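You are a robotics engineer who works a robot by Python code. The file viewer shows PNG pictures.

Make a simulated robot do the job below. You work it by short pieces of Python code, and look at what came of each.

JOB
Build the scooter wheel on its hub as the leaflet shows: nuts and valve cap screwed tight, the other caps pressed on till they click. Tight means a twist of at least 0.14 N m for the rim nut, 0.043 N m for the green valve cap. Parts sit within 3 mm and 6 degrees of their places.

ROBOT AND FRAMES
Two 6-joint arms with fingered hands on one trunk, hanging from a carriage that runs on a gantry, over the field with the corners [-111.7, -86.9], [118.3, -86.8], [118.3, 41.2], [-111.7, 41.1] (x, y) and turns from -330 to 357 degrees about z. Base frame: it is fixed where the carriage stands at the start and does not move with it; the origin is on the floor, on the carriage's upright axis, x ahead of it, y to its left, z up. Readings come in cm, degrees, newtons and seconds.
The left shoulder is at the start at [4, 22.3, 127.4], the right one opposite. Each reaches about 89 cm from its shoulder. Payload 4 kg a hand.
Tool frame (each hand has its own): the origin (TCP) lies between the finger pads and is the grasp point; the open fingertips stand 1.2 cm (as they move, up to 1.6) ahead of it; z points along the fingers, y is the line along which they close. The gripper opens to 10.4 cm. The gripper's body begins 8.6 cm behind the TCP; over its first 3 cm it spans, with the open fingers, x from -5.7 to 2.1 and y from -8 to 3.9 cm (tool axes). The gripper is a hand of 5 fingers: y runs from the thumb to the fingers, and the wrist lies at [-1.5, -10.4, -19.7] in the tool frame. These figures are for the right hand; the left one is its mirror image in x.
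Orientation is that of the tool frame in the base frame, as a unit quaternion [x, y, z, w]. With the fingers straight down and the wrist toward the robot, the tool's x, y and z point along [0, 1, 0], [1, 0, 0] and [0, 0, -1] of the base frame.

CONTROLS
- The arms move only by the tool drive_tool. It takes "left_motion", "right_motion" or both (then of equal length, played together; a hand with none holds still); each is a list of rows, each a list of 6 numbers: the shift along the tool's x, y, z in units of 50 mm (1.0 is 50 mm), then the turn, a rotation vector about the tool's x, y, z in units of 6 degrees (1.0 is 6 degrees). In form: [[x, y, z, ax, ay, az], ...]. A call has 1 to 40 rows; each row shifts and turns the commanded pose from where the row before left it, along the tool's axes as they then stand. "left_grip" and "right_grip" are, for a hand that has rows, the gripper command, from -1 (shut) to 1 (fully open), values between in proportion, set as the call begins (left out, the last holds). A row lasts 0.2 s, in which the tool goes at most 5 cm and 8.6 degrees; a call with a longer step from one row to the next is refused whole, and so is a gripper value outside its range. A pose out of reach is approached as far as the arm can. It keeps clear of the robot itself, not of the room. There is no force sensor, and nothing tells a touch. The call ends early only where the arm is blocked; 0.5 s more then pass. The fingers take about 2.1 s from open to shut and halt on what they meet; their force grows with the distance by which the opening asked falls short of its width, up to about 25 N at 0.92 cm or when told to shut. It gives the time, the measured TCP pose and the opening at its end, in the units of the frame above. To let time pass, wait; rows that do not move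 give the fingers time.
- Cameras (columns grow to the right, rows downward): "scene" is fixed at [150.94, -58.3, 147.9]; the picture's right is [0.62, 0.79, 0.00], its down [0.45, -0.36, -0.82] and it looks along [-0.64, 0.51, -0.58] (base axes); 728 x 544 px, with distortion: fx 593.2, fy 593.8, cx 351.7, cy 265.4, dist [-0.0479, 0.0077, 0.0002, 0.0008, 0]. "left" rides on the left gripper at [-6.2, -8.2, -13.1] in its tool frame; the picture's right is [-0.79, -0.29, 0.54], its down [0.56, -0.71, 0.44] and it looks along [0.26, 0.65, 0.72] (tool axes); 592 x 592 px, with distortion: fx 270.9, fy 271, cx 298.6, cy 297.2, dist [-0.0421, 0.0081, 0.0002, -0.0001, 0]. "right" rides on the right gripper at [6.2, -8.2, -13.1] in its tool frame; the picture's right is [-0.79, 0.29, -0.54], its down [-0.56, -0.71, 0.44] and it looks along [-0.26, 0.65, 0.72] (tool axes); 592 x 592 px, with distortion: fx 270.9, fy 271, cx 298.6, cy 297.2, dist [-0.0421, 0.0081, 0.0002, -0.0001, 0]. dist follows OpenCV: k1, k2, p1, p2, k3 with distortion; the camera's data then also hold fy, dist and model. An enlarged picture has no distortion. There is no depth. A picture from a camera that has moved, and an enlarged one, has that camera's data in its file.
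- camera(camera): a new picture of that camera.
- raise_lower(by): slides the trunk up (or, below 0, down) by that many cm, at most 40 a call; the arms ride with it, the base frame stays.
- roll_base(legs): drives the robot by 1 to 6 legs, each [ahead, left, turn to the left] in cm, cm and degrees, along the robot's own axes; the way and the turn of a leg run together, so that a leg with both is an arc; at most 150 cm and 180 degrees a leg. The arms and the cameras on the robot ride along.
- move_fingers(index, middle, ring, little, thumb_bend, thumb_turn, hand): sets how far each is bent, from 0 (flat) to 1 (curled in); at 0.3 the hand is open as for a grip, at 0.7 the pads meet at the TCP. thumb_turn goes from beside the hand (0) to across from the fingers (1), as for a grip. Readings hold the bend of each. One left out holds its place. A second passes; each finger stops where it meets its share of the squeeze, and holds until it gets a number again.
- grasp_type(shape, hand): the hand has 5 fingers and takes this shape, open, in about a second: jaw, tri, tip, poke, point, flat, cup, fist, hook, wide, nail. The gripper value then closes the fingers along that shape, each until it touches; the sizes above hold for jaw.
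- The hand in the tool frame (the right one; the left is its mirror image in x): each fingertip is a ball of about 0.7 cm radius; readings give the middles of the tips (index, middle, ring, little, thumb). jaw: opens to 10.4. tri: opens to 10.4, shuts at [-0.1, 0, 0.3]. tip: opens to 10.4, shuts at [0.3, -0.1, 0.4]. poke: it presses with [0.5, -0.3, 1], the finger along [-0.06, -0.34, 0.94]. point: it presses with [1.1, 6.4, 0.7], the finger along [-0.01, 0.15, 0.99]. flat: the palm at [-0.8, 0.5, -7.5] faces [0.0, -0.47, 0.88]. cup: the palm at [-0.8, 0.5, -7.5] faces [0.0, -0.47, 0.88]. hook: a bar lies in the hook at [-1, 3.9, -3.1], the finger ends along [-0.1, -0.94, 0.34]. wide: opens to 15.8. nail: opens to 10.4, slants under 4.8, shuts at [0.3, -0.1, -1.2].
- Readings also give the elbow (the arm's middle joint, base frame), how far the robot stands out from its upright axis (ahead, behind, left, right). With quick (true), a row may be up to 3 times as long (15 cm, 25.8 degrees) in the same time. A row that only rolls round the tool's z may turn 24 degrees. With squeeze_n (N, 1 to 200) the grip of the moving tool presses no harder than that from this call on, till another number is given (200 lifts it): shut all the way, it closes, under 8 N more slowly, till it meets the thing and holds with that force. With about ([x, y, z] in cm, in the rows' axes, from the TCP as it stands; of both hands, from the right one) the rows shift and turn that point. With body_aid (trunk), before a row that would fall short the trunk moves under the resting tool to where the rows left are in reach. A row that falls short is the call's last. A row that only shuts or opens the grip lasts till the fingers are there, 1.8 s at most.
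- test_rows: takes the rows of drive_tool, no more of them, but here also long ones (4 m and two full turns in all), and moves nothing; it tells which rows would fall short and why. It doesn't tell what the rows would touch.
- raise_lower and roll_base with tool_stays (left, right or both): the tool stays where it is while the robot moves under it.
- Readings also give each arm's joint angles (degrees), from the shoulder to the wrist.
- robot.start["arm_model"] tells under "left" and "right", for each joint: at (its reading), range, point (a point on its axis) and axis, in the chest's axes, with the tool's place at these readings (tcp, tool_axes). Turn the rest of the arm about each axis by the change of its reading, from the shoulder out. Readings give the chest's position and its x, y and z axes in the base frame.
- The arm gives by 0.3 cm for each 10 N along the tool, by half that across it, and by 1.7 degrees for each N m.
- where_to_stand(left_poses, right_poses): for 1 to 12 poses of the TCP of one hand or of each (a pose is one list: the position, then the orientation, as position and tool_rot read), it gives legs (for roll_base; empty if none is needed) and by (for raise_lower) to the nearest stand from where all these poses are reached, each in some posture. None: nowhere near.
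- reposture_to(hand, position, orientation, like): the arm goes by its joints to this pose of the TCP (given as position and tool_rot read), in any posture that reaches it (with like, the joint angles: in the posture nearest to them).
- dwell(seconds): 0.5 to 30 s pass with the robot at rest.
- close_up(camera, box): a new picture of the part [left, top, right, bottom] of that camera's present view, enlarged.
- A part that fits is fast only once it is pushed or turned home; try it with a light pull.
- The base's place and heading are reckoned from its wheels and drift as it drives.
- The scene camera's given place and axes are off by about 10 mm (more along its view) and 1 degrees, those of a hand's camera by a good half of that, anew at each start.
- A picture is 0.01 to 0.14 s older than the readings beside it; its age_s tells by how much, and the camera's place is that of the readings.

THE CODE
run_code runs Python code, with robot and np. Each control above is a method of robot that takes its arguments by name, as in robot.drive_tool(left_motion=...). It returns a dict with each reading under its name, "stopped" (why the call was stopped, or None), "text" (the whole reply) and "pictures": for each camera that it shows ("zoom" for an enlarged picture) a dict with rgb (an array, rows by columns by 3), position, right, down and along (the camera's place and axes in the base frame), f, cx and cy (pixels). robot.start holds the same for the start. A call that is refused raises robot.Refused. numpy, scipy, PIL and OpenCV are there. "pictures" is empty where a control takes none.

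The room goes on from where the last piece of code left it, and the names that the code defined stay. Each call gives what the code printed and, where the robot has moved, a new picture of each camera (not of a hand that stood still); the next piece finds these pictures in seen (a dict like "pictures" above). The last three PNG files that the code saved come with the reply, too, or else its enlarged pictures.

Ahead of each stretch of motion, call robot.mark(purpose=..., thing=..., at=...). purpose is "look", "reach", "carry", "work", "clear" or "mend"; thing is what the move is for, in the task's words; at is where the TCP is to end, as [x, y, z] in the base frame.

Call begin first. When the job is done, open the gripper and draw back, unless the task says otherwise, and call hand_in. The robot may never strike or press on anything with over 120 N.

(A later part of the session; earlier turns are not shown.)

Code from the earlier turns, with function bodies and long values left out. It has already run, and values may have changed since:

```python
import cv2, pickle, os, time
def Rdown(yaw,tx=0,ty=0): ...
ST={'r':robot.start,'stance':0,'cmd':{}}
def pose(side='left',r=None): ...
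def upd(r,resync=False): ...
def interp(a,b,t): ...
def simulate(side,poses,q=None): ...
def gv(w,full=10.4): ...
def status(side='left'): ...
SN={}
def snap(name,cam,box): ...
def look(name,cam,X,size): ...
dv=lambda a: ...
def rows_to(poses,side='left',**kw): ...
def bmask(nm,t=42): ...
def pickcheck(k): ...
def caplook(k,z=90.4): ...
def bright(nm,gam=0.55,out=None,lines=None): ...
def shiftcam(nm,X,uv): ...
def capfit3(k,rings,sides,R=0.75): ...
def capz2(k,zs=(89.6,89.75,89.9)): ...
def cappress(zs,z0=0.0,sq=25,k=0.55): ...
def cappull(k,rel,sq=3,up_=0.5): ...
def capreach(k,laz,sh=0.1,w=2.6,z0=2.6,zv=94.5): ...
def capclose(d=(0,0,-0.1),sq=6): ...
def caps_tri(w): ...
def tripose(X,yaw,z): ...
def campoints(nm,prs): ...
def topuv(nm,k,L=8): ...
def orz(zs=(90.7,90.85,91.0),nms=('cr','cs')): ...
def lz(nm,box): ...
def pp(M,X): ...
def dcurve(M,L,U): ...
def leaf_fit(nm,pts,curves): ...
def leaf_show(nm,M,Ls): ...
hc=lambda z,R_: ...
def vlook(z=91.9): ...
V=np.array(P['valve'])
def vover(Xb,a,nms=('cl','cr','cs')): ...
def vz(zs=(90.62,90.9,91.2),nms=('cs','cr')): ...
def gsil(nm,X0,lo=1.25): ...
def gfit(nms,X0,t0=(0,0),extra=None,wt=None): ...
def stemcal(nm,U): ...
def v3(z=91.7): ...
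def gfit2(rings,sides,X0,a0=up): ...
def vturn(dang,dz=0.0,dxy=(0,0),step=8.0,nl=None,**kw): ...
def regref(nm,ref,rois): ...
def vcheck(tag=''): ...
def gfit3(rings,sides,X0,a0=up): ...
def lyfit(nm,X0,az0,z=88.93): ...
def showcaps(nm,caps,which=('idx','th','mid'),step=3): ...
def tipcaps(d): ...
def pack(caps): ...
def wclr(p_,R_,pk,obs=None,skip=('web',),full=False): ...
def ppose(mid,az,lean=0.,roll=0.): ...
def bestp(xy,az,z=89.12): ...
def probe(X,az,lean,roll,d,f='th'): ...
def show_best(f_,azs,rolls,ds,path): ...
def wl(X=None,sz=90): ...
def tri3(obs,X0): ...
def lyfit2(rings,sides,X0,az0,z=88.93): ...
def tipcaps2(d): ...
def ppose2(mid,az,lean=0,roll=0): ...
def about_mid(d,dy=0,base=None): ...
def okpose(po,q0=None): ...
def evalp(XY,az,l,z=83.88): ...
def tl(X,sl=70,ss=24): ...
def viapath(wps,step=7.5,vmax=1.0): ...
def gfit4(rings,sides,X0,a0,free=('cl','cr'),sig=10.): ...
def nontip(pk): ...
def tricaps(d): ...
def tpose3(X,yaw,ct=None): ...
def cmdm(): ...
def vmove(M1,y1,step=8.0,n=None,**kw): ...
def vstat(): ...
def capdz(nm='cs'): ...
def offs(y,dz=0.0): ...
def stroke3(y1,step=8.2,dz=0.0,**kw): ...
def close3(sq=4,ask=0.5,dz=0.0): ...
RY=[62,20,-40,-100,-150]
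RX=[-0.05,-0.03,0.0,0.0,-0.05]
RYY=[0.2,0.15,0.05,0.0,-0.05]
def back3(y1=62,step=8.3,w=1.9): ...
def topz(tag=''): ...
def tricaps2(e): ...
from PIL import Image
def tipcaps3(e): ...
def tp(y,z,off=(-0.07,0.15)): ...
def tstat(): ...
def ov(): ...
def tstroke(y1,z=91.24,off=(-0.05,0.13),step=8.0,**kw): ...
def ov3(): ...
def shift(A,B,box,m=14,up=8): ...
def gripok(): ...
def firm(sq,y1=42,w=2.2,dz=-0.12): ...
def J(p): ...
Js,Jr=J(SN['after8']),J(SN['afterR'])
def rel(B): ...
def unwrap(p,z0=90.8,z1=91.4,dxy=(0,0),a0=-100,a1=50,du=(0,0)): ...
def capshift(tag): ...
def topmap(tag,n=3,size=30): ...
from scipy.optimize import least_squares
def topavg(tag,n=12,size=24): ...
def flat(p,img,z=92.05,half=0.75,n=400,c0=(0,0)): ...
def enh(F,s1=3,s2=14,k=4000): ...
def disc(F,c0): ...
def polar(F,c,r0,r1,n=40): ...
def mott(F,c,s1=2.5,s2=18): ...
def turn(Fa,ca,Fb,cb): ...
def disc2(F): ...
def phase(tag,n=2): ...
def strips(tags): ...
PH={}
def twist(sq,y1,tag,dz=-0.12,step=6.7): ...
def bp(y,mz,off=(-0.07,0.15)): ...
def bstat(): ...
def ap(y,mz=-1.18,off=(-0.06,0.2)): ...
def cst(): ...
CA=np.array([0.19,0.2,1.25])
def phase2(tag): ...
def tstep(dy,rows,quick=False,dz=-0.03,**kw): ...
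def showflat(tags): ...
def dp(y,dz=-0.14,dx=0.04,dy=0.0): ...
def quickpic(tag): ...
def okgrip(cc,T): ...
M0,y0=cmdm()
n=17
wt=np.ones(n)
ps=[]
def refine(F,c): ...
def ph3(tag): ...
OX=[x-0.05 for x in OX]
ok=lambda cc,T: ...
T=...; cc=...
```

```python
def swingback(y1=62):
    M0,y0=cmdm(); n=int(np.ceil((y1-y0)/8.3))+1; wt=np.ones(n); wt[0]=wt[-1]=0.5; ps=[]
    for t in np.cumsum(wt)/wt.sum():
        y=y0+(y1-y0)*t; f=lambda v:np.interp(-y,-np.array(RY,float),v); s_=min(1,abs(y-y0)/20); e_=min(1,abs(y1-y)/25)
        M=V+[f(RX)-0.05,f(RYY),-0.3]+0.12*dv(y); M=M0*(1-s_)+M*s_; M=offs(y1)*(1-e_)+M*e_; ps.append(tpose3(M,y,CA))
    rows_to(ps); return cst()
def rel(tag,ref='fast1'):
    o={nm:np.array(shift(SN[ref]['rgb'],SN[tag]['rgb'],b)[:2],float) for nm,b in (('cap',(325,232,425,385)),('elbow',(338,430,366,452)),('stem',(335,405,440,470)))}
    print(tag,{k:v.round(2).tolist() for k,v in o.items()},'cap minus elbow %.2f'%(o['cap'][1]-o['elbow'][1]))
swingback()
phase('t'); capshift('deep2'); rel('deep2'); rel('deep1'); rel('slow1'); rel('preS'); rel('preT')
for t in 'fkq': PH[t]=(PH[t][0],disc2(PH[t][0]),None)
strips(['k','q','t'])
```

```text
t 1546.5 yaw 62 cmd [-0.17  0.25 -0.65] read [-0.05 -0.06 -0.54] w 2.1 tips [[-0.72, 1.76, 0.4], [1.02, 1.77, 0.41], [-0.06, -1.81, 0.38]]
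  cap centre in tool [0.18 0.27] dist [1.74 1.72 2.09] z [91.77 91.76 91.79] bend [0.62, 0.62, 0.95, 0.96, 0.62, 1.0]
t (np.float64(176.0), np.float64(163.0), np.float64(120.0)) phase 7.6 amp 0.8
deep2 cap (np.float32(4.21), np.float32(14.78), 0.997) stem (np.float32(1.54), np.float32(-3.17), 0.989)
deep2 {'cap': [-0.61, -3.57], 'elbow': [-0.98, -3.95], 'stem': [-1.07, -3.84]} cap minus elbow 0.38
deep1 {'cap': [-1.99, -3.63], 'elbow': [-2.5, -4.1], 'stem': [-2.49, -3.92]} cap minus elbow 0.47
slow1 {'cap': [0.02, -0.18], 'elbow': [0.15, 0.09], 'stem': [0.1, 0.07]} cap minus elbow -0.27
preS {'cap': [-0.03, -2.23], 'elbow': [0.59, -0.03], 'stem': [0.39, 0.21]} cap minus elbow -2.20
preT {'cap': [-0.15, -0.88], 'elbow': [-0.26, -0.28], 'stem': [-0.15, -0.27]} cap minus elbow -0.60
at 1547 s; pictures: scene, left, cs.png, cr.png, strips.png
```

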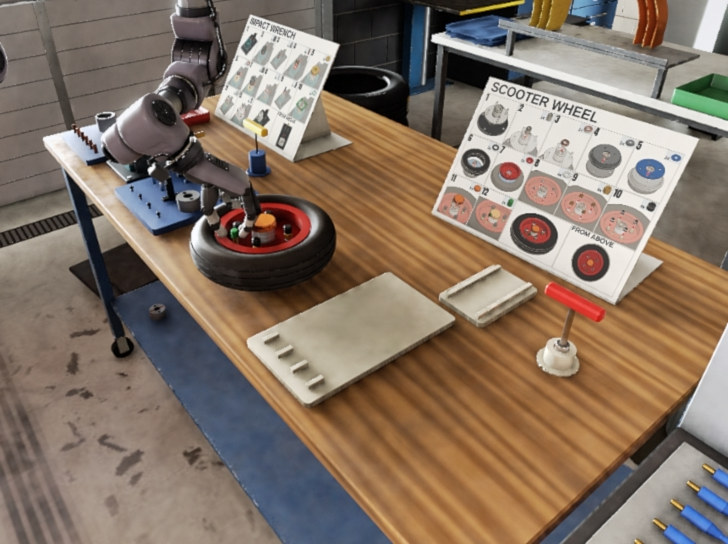

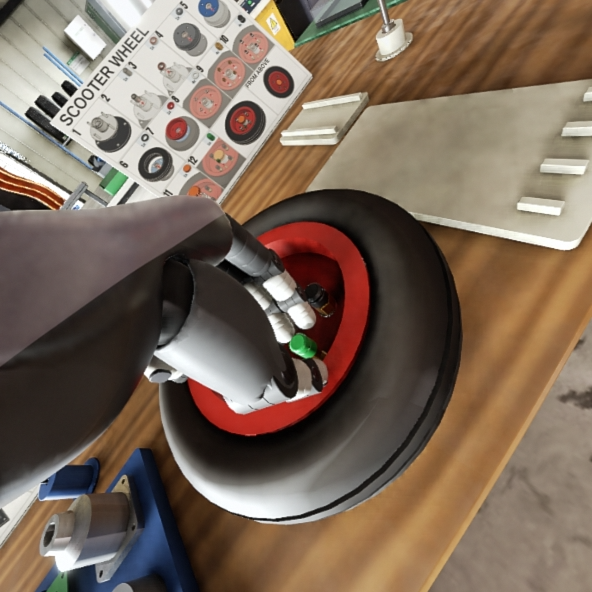

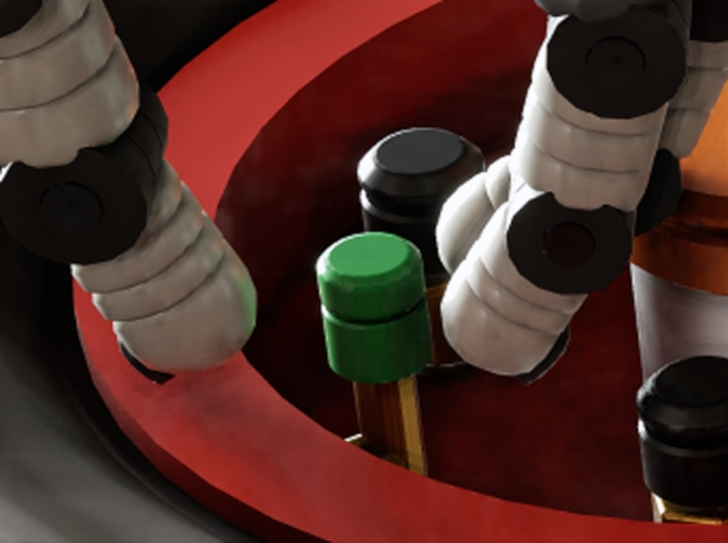

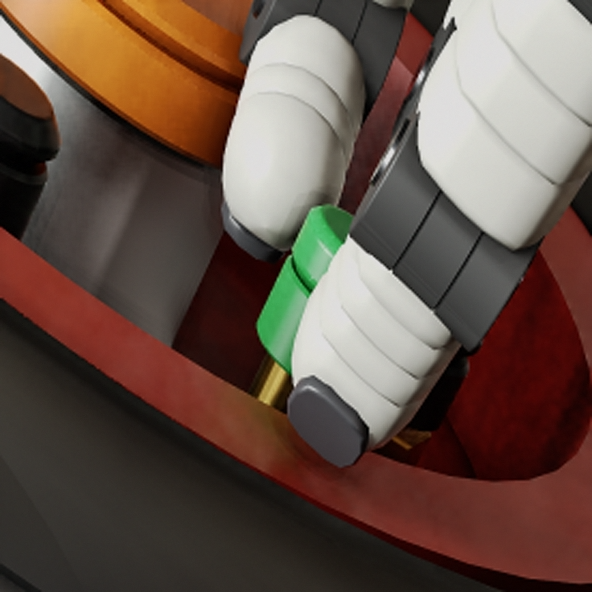

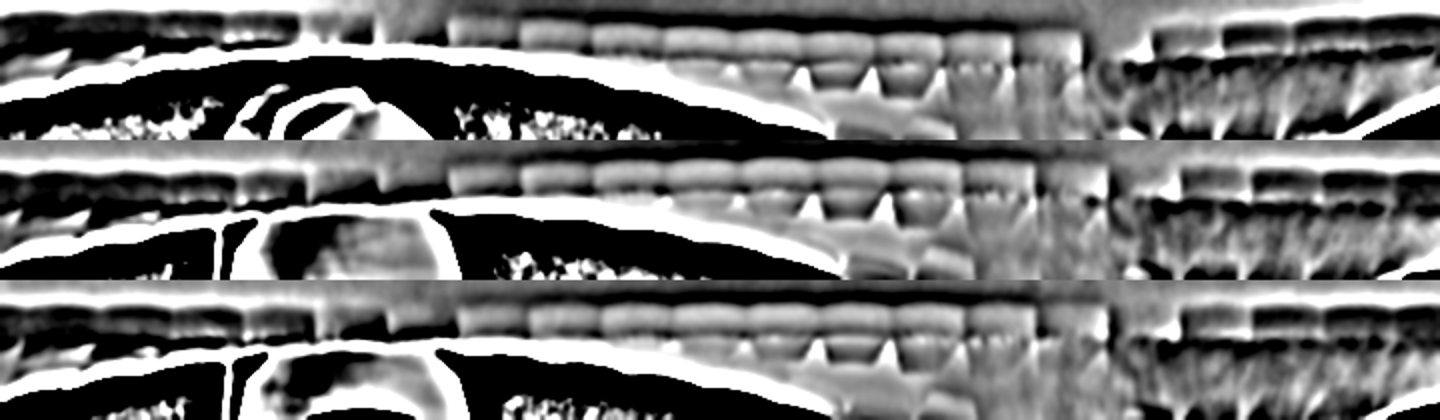

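```python
robot.mark(purpose='work',thing='screw the green valve cap tight',at=[67.6,-18.7,92.0])
rows_to([dp(62,dx=0.1,dy=0.05)],squeeze_n=20); cst()
upd(robot.move_fingers(index=0.70,middle=0.70,thumb_bend=0.71,hand='left')); cc,T=cst()
ok=lambda cc,T:min(T[0,1],T[1,1])>cc[1]-0.05 and T[2,0]>-0.4
if ok(cc,T):
    rows_to([dp(y,dz=-0.12,dx=0.12,dy=0.2) for y in (37,12,-13,-38)],quick=True); cc,T=cst(); quickpic('u')
if min(T[0,1],T[1,1])>cc[1]-0.05:
    rows_to([dp(-58,dz=0.05,dy=0.1),dp(-72,dz=0.2),dp(-76,dz=0.25)],quick=True,left_grip=gv(2.4),squeeze_n=20); cc,T=cst(); print('released')
    phase('v'); strips(['q','t','v'])
```

```text
t 1547.1 yaw 62 cmd [-0.23  0.34 -0.79] read [-0.06 -0.03 -0.57] w 2.09 tips [[-0.72, 1.76, 0.4], [1.02, 1.77, 0.41], [-0.06, -1.81, 0.38]]
  cap centre in tool [0.16 0.26] dist [1.74 1.74 2.08] z [91.74 91.73 91.76] bend [0.62, 0.63, 0.95, 0.96, 0.62, 1.0]
t 1548.3 yaw 62 cmd [-0.23  0.34 -0.79] read [ 0.16 -0.2  -0.56] w 0.04 tips [[-0.64, 0.85, 0.42], [0.93, 1.18, 0.63], [-0.25, -0.73, 0.33]]
  cap centre in tool [0.43 0.3 ] dist [1.2  1.02 1.23] z [91.73 91.52 91.82] bend [0.69, 0.65, 0.95, 0.96, 0.71, 1.0]
t 1549.9 yaw -38 cmd [ 0.08  0.15 -0.77] read [ 0.04 -0.27 -0.52] w 0.14 tips [[-0.64, 0.85, 0.42], [0.99, 0.93, 0.61], [-0.2, -0.9, 0.28]]
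  cap centre in tool [ 0.38 -0.  ] dist [1.33 1.11 1.07] z [91.77 91.58 91.91] bend [0.69, 0.66, 0.95, 0.96, 0.69, 1.0]
t 1550.8 yaw -76 cmd [-0.16  0.14 -0.4 ] read [-0.02 -0.16 -0.26] w 2.46 tips [[-0.61, 1.84, 0.27], [0.92, 1.86, 0.43], [0.03, -2.08, 0.29]]
  cap centre in tool [0.25 0.05] dist [1.99 1.93 2.14] z [92.19 92.02 92.16] bend [0.61, 0.61, 0.95, 0.96, 0.61, 1.0]
released
v (np.float64(211.0), np.float64(218.0), np.float64(121.0)) phase 5.8 amp 0.9
at 1551 s; pictures: scene, left, t_u.png, t_v.png, strips.png
```

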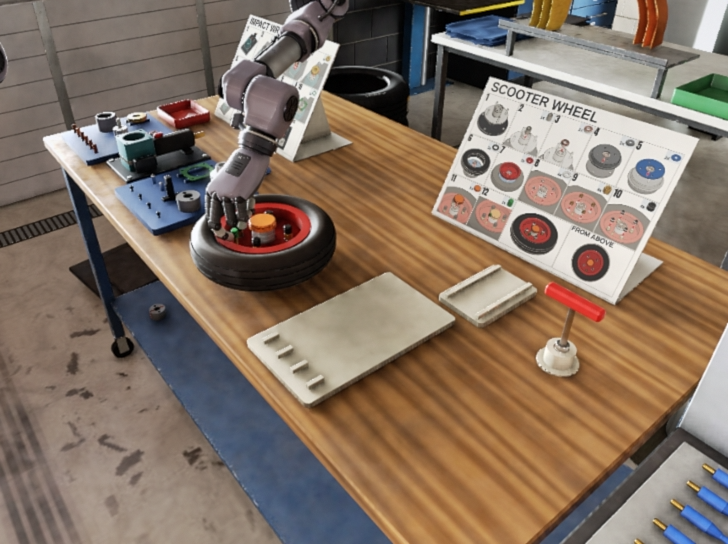

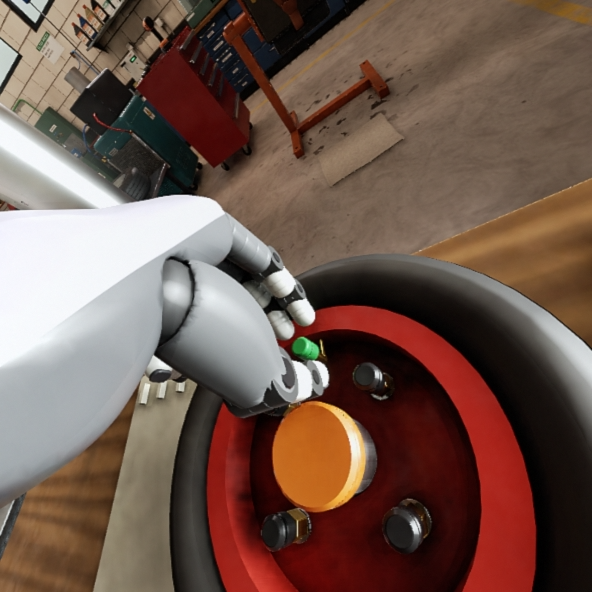

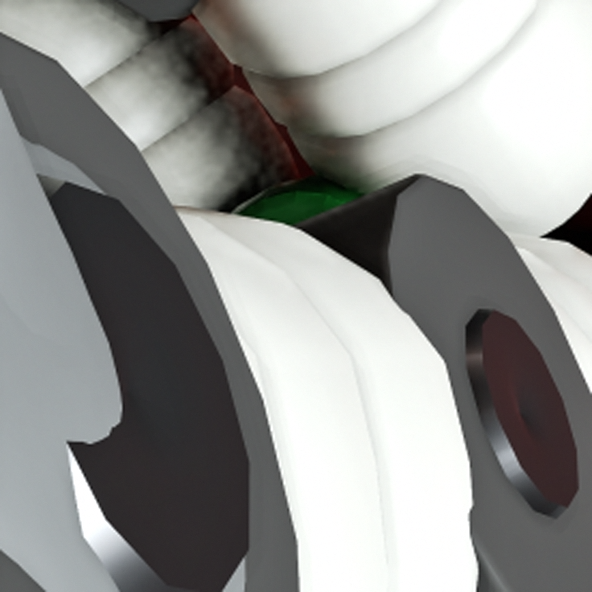

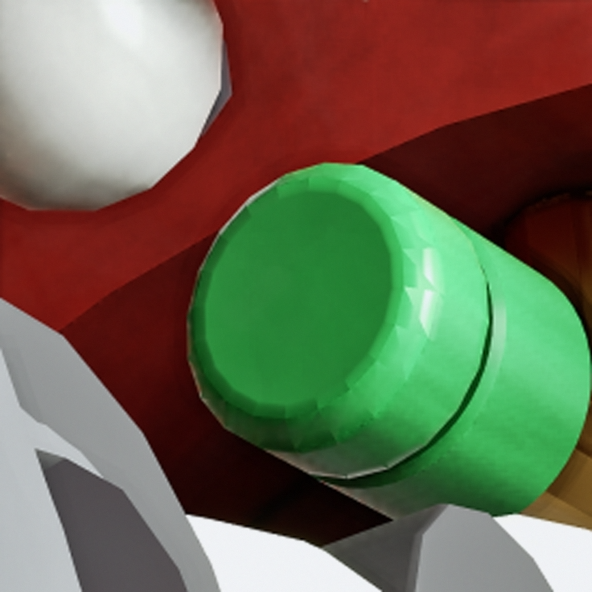

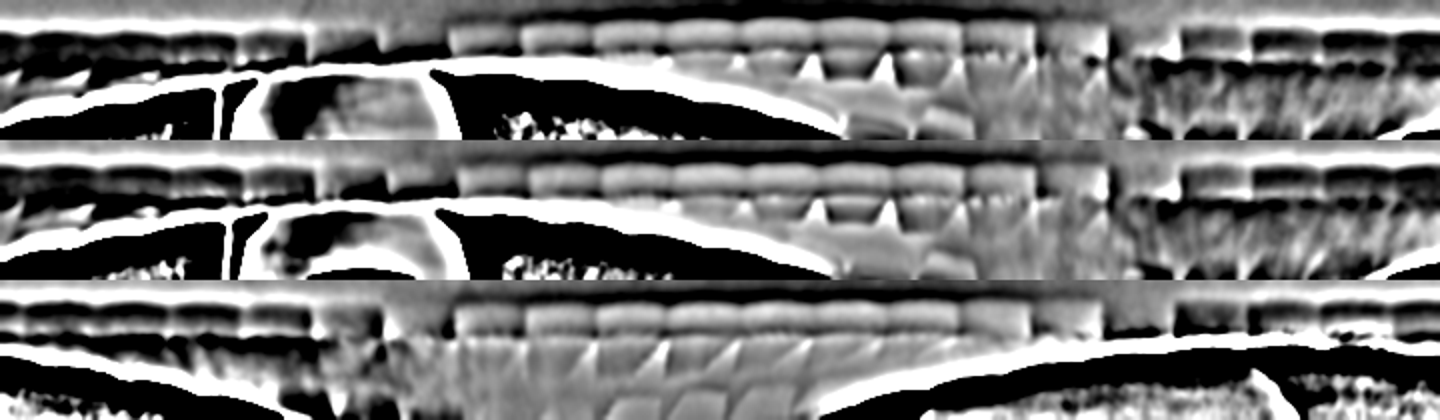

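```python
c0=ST['cmd']['left']; up=(c0[0]+[0,0,4.0],c0[1]); end=(np.array([52.0,-24.0,109.0]),Rdown(-50))
robot.mark(purpose='clear',thing='green valve cap',at=[52,-24,109])
ps=[interp(c0,up,t) for t in (0.15,0.5,1.0)]
mid=(c0[0]+[-2,-0.6,10.0],Rdown(-68))
ps+= [interp(up,mid,t) for t in (0.5,1.0)]+[interp(mid,end,t) for t in (0.24,0.48,0.7,0.89,1.0)]
print(simulate('left',ps))
rows_to(ps[:3]); rows_to(ps[3:],left_grip=1.0,squeeze_n=200); status()
capshift('final'); rel('final'); rel('deep2')
look('w1','scene',[67.79,-13.25,89],170); look('w2','scene',[67.79,-13.25,91],75); look('w3','left',[67.79,-13.25,91],300)
```

```text
{'ok': False, 'at': array([ 58.97, -21.5 , 105.52]), 'q': array([-41.,  13.,   0., 144.,   9., -69.,   1.])}
SHORT [('left hand out of reach, approached as far as the arm can', 'row 4 (row 4: joint 3 at its end (1 is at the shoulder); short by 2.5 cm and 3.0 degrees)')]
left t 1553.3 pos [ 61.12 -21.31 104.43] yaw -62.3 dev [ 9.12  2.69 -4.57] rot dev [ -0.11  -0.04 -12.34] w 9.34 q [-41.  24.   0. 144.  14. -63.   8.] chest z 146.99
final cap (np.float32(3.91), np.float32(14.46), 0.987) stem (np.float32(1.16), np.float32(-3.56), 0.975)
final {'cap': [-1.07, -3.86], 'elbow': [-2.06, -4.1], 'stem': [-1.64, -4.2]} cap minus elbow 0.24
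deep2 {'cap': [-0.61, -3.57], 'elbow': [-0.98, -3.95], 'stem': [-1.07, -3.84]} cap minus elbow 0.38
at 1554 s; pictures: scene, left, w1.png, w2.png, w3.png
```

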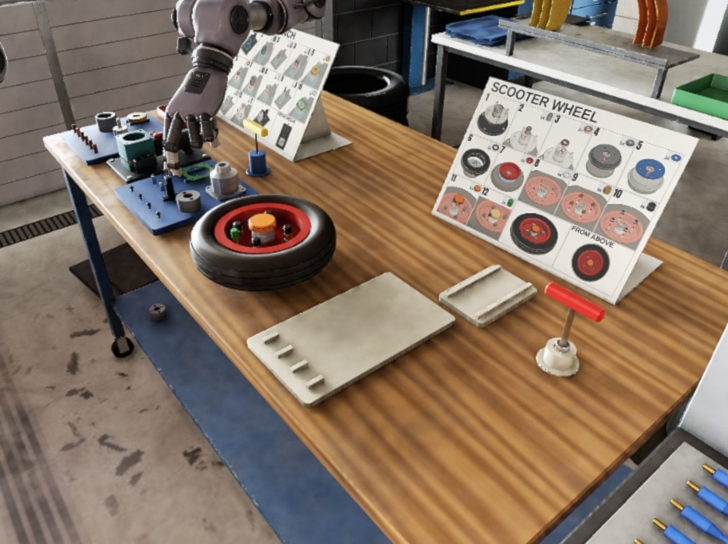

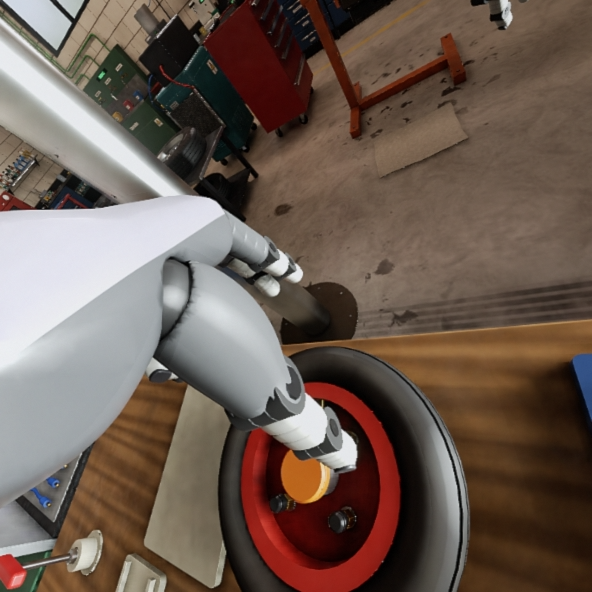

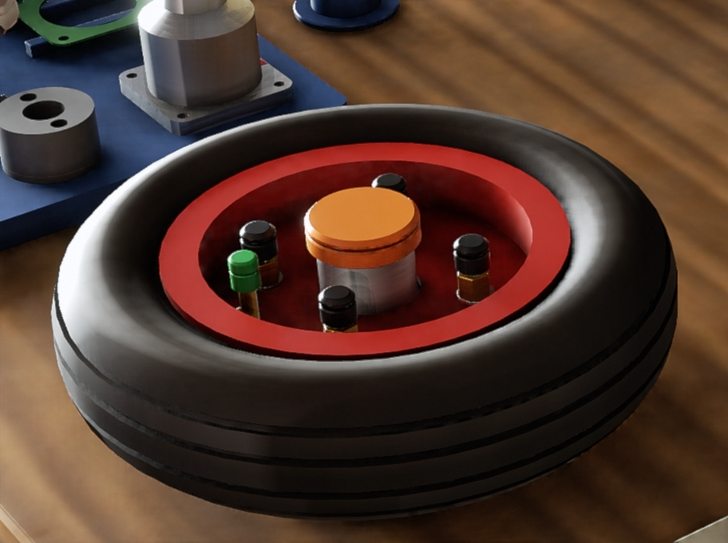

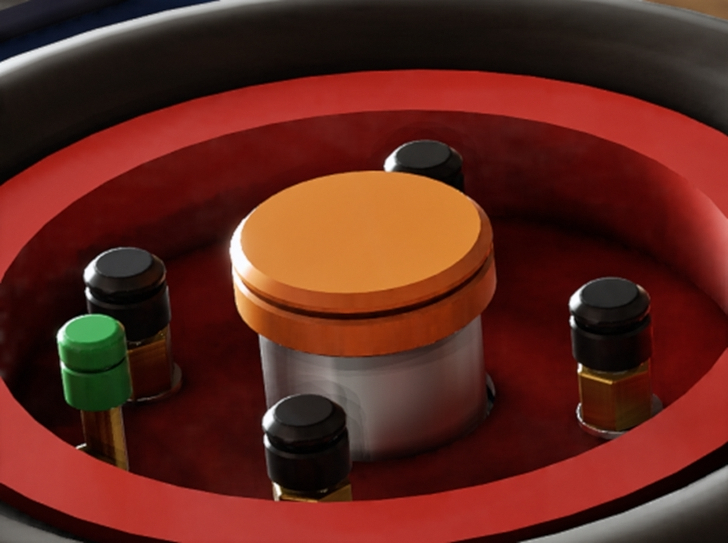

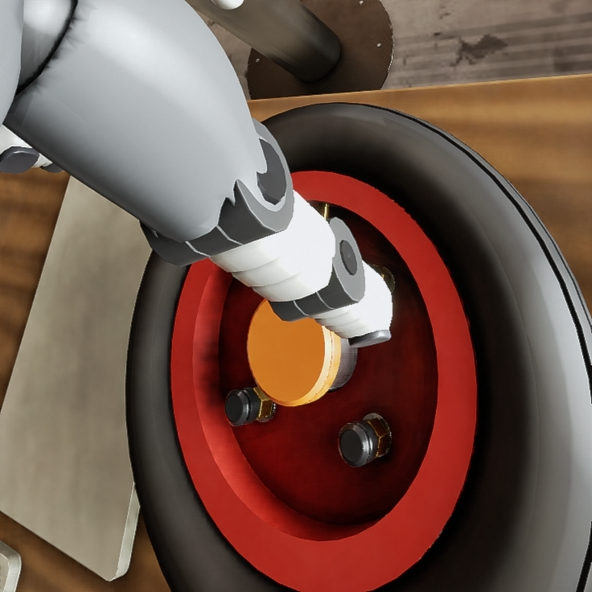

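```python
look('cr','right',np.r_[V[:2],91.4],20); B=SN['cr']['rgb']
s=lambda b:np.array(shift(SN['refR']['rgb'],B,b,m=26)[:2],float)
dr=s((250,215,385,395))-(s((100,150,240,340))+s((390,255,470,420)))/2
A=np.vstack([Js,Jr]); b=np.r_[3.91-2.85,14.46-17.2,dr]; x=np.linalg.lstsq(A,b,rcond=None)[0]; print('cap shift since it was first snug, mm',(x*10).round(2),'resid',(A@x-b).round(2))
ST['cmd']['left']=pose('left')
robot.mark(purpose='clear',thing='scooter wheel',at=[61.1,-21.3,114.4])
upd(robot.raise_lower(by=10),resync=True); status(); status('right')
snap('f1','scene',[425,60,715,310]); snap('f2','scene',[180,170,360,305]); snap('f3','scene',[230,250,640,420])
```

```text
cap shift since it was first snug, mm [-0.46  0.4  -0.  ] resid [ 0.01 -0.04  0.    0.04]
left t 1555.3 pos [ 61.07 -21.3  114.43] yaw -62.5 dev [0. 0. 0.] rot dev [0. 0. 0.] w 9.8 q [-41.  24.   0. 144.  14. -63.   8.] chest z 157.06
right t 1555.3 pos [ 42.   -63.69 107.25] yaw 39.9 dev [0. 0. 0.] rot dev [0. 0. 0.] w 2.71 q [  17.   -6.    0.   89.   32. -102.  -80.] chest z 157.06
at 1555 s; pictures: scene, right, left, f1.png, f2.png, f3.png
```

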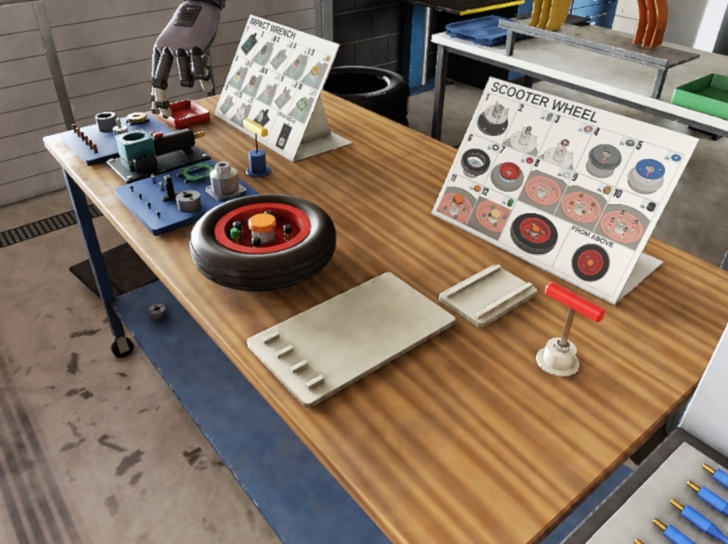

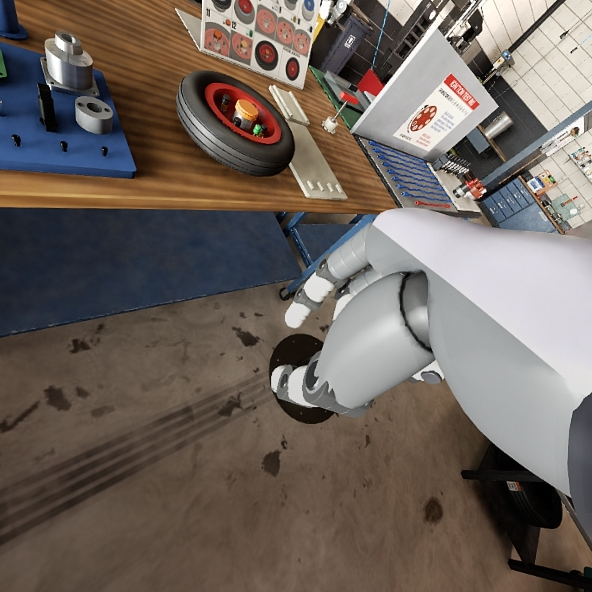

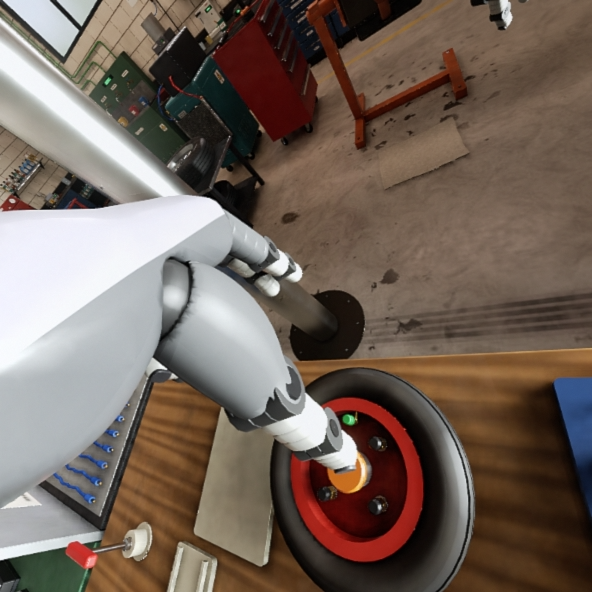

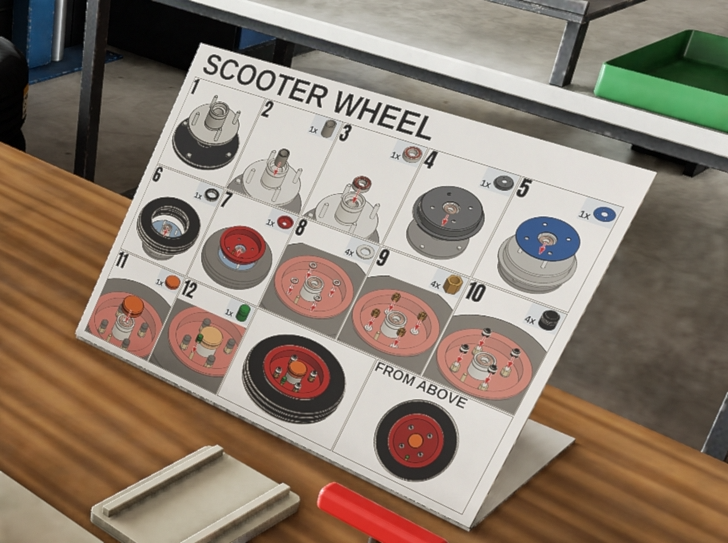

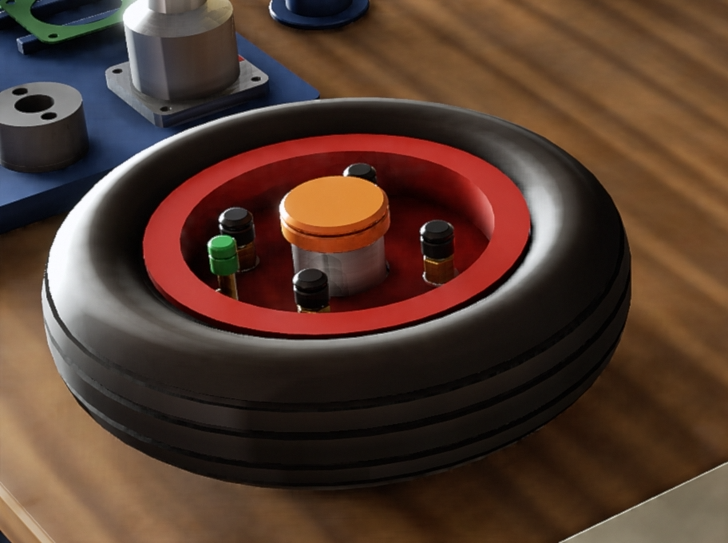

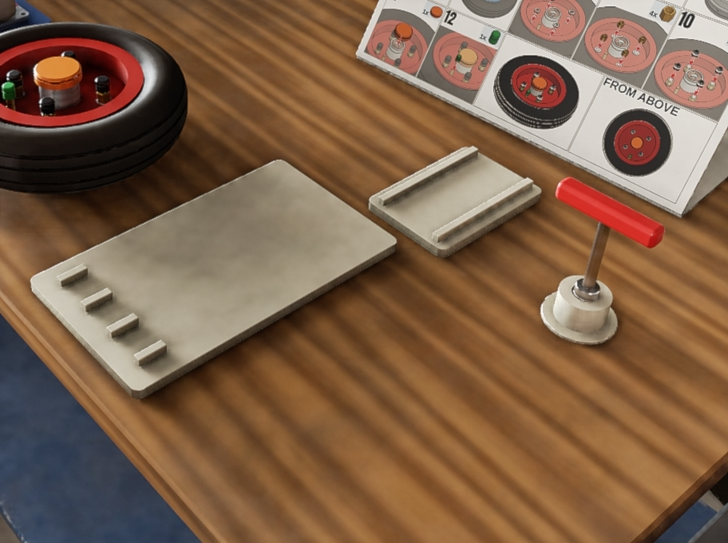

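```python
a=robot.start['pictures']['scene']['rgb']; b=robot.camera(camera='scene')['pictures']['scene']['rgb']
Image.fromarray(np.hstack([a,b])).save('cmp.png')
Image.fromarray(np.hstack([a[80:350,30:300],b[80:350,30:300]])).resize((1440,720),Image.BICUBIC).save('cmp2.png')
```

```text
at 1555 s; pictures: cmp.png, cmp2.png
```

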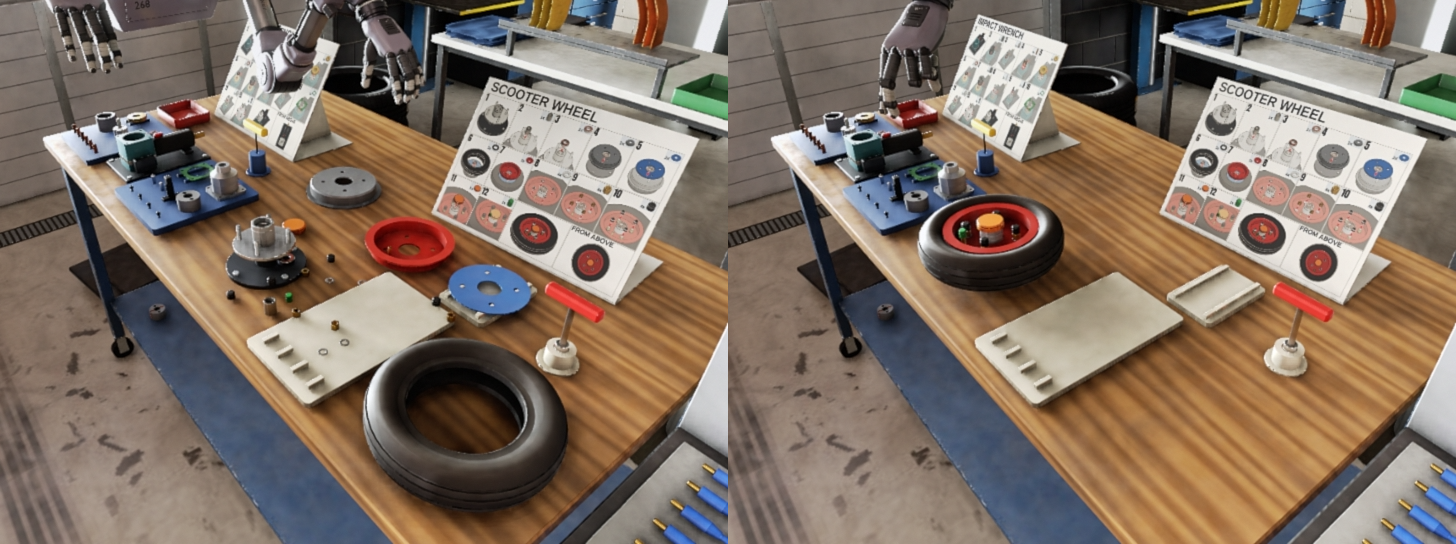

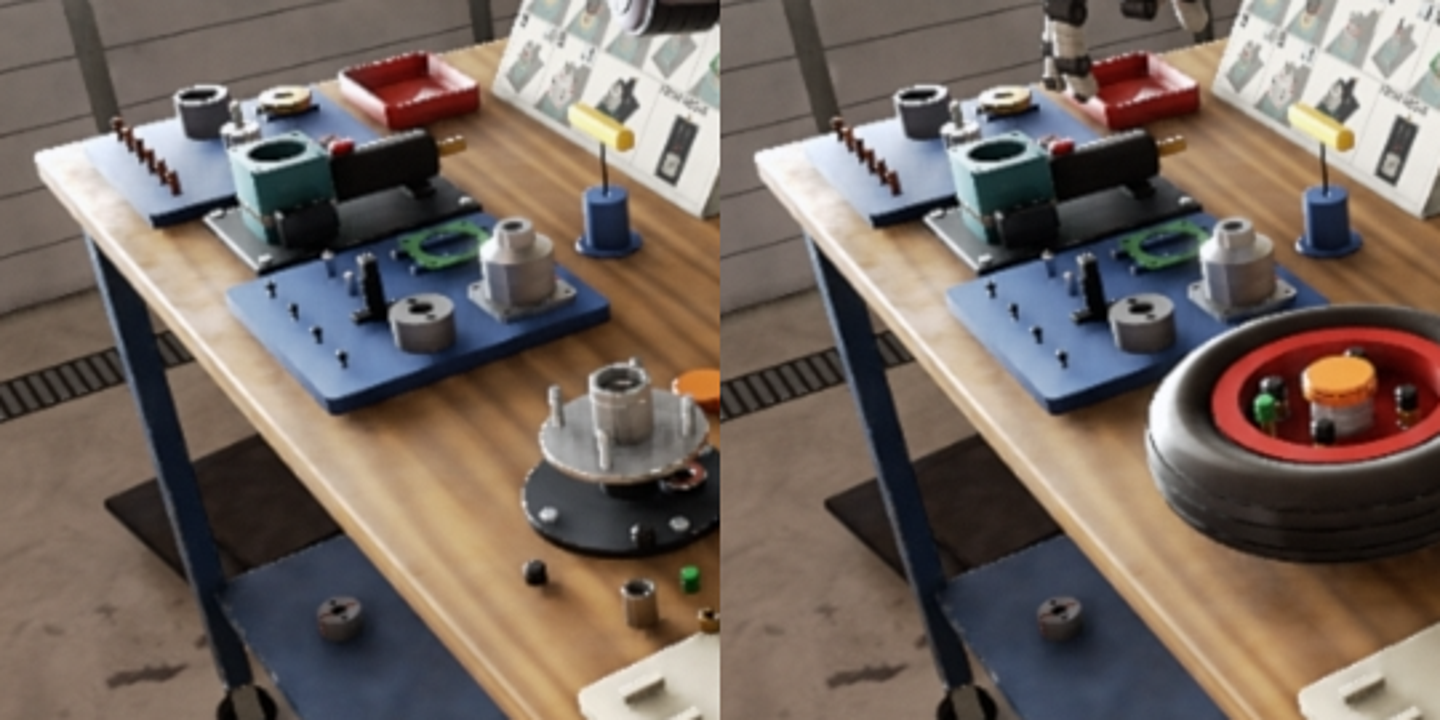

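Request:
hand_in()

```text
Handed in.
```

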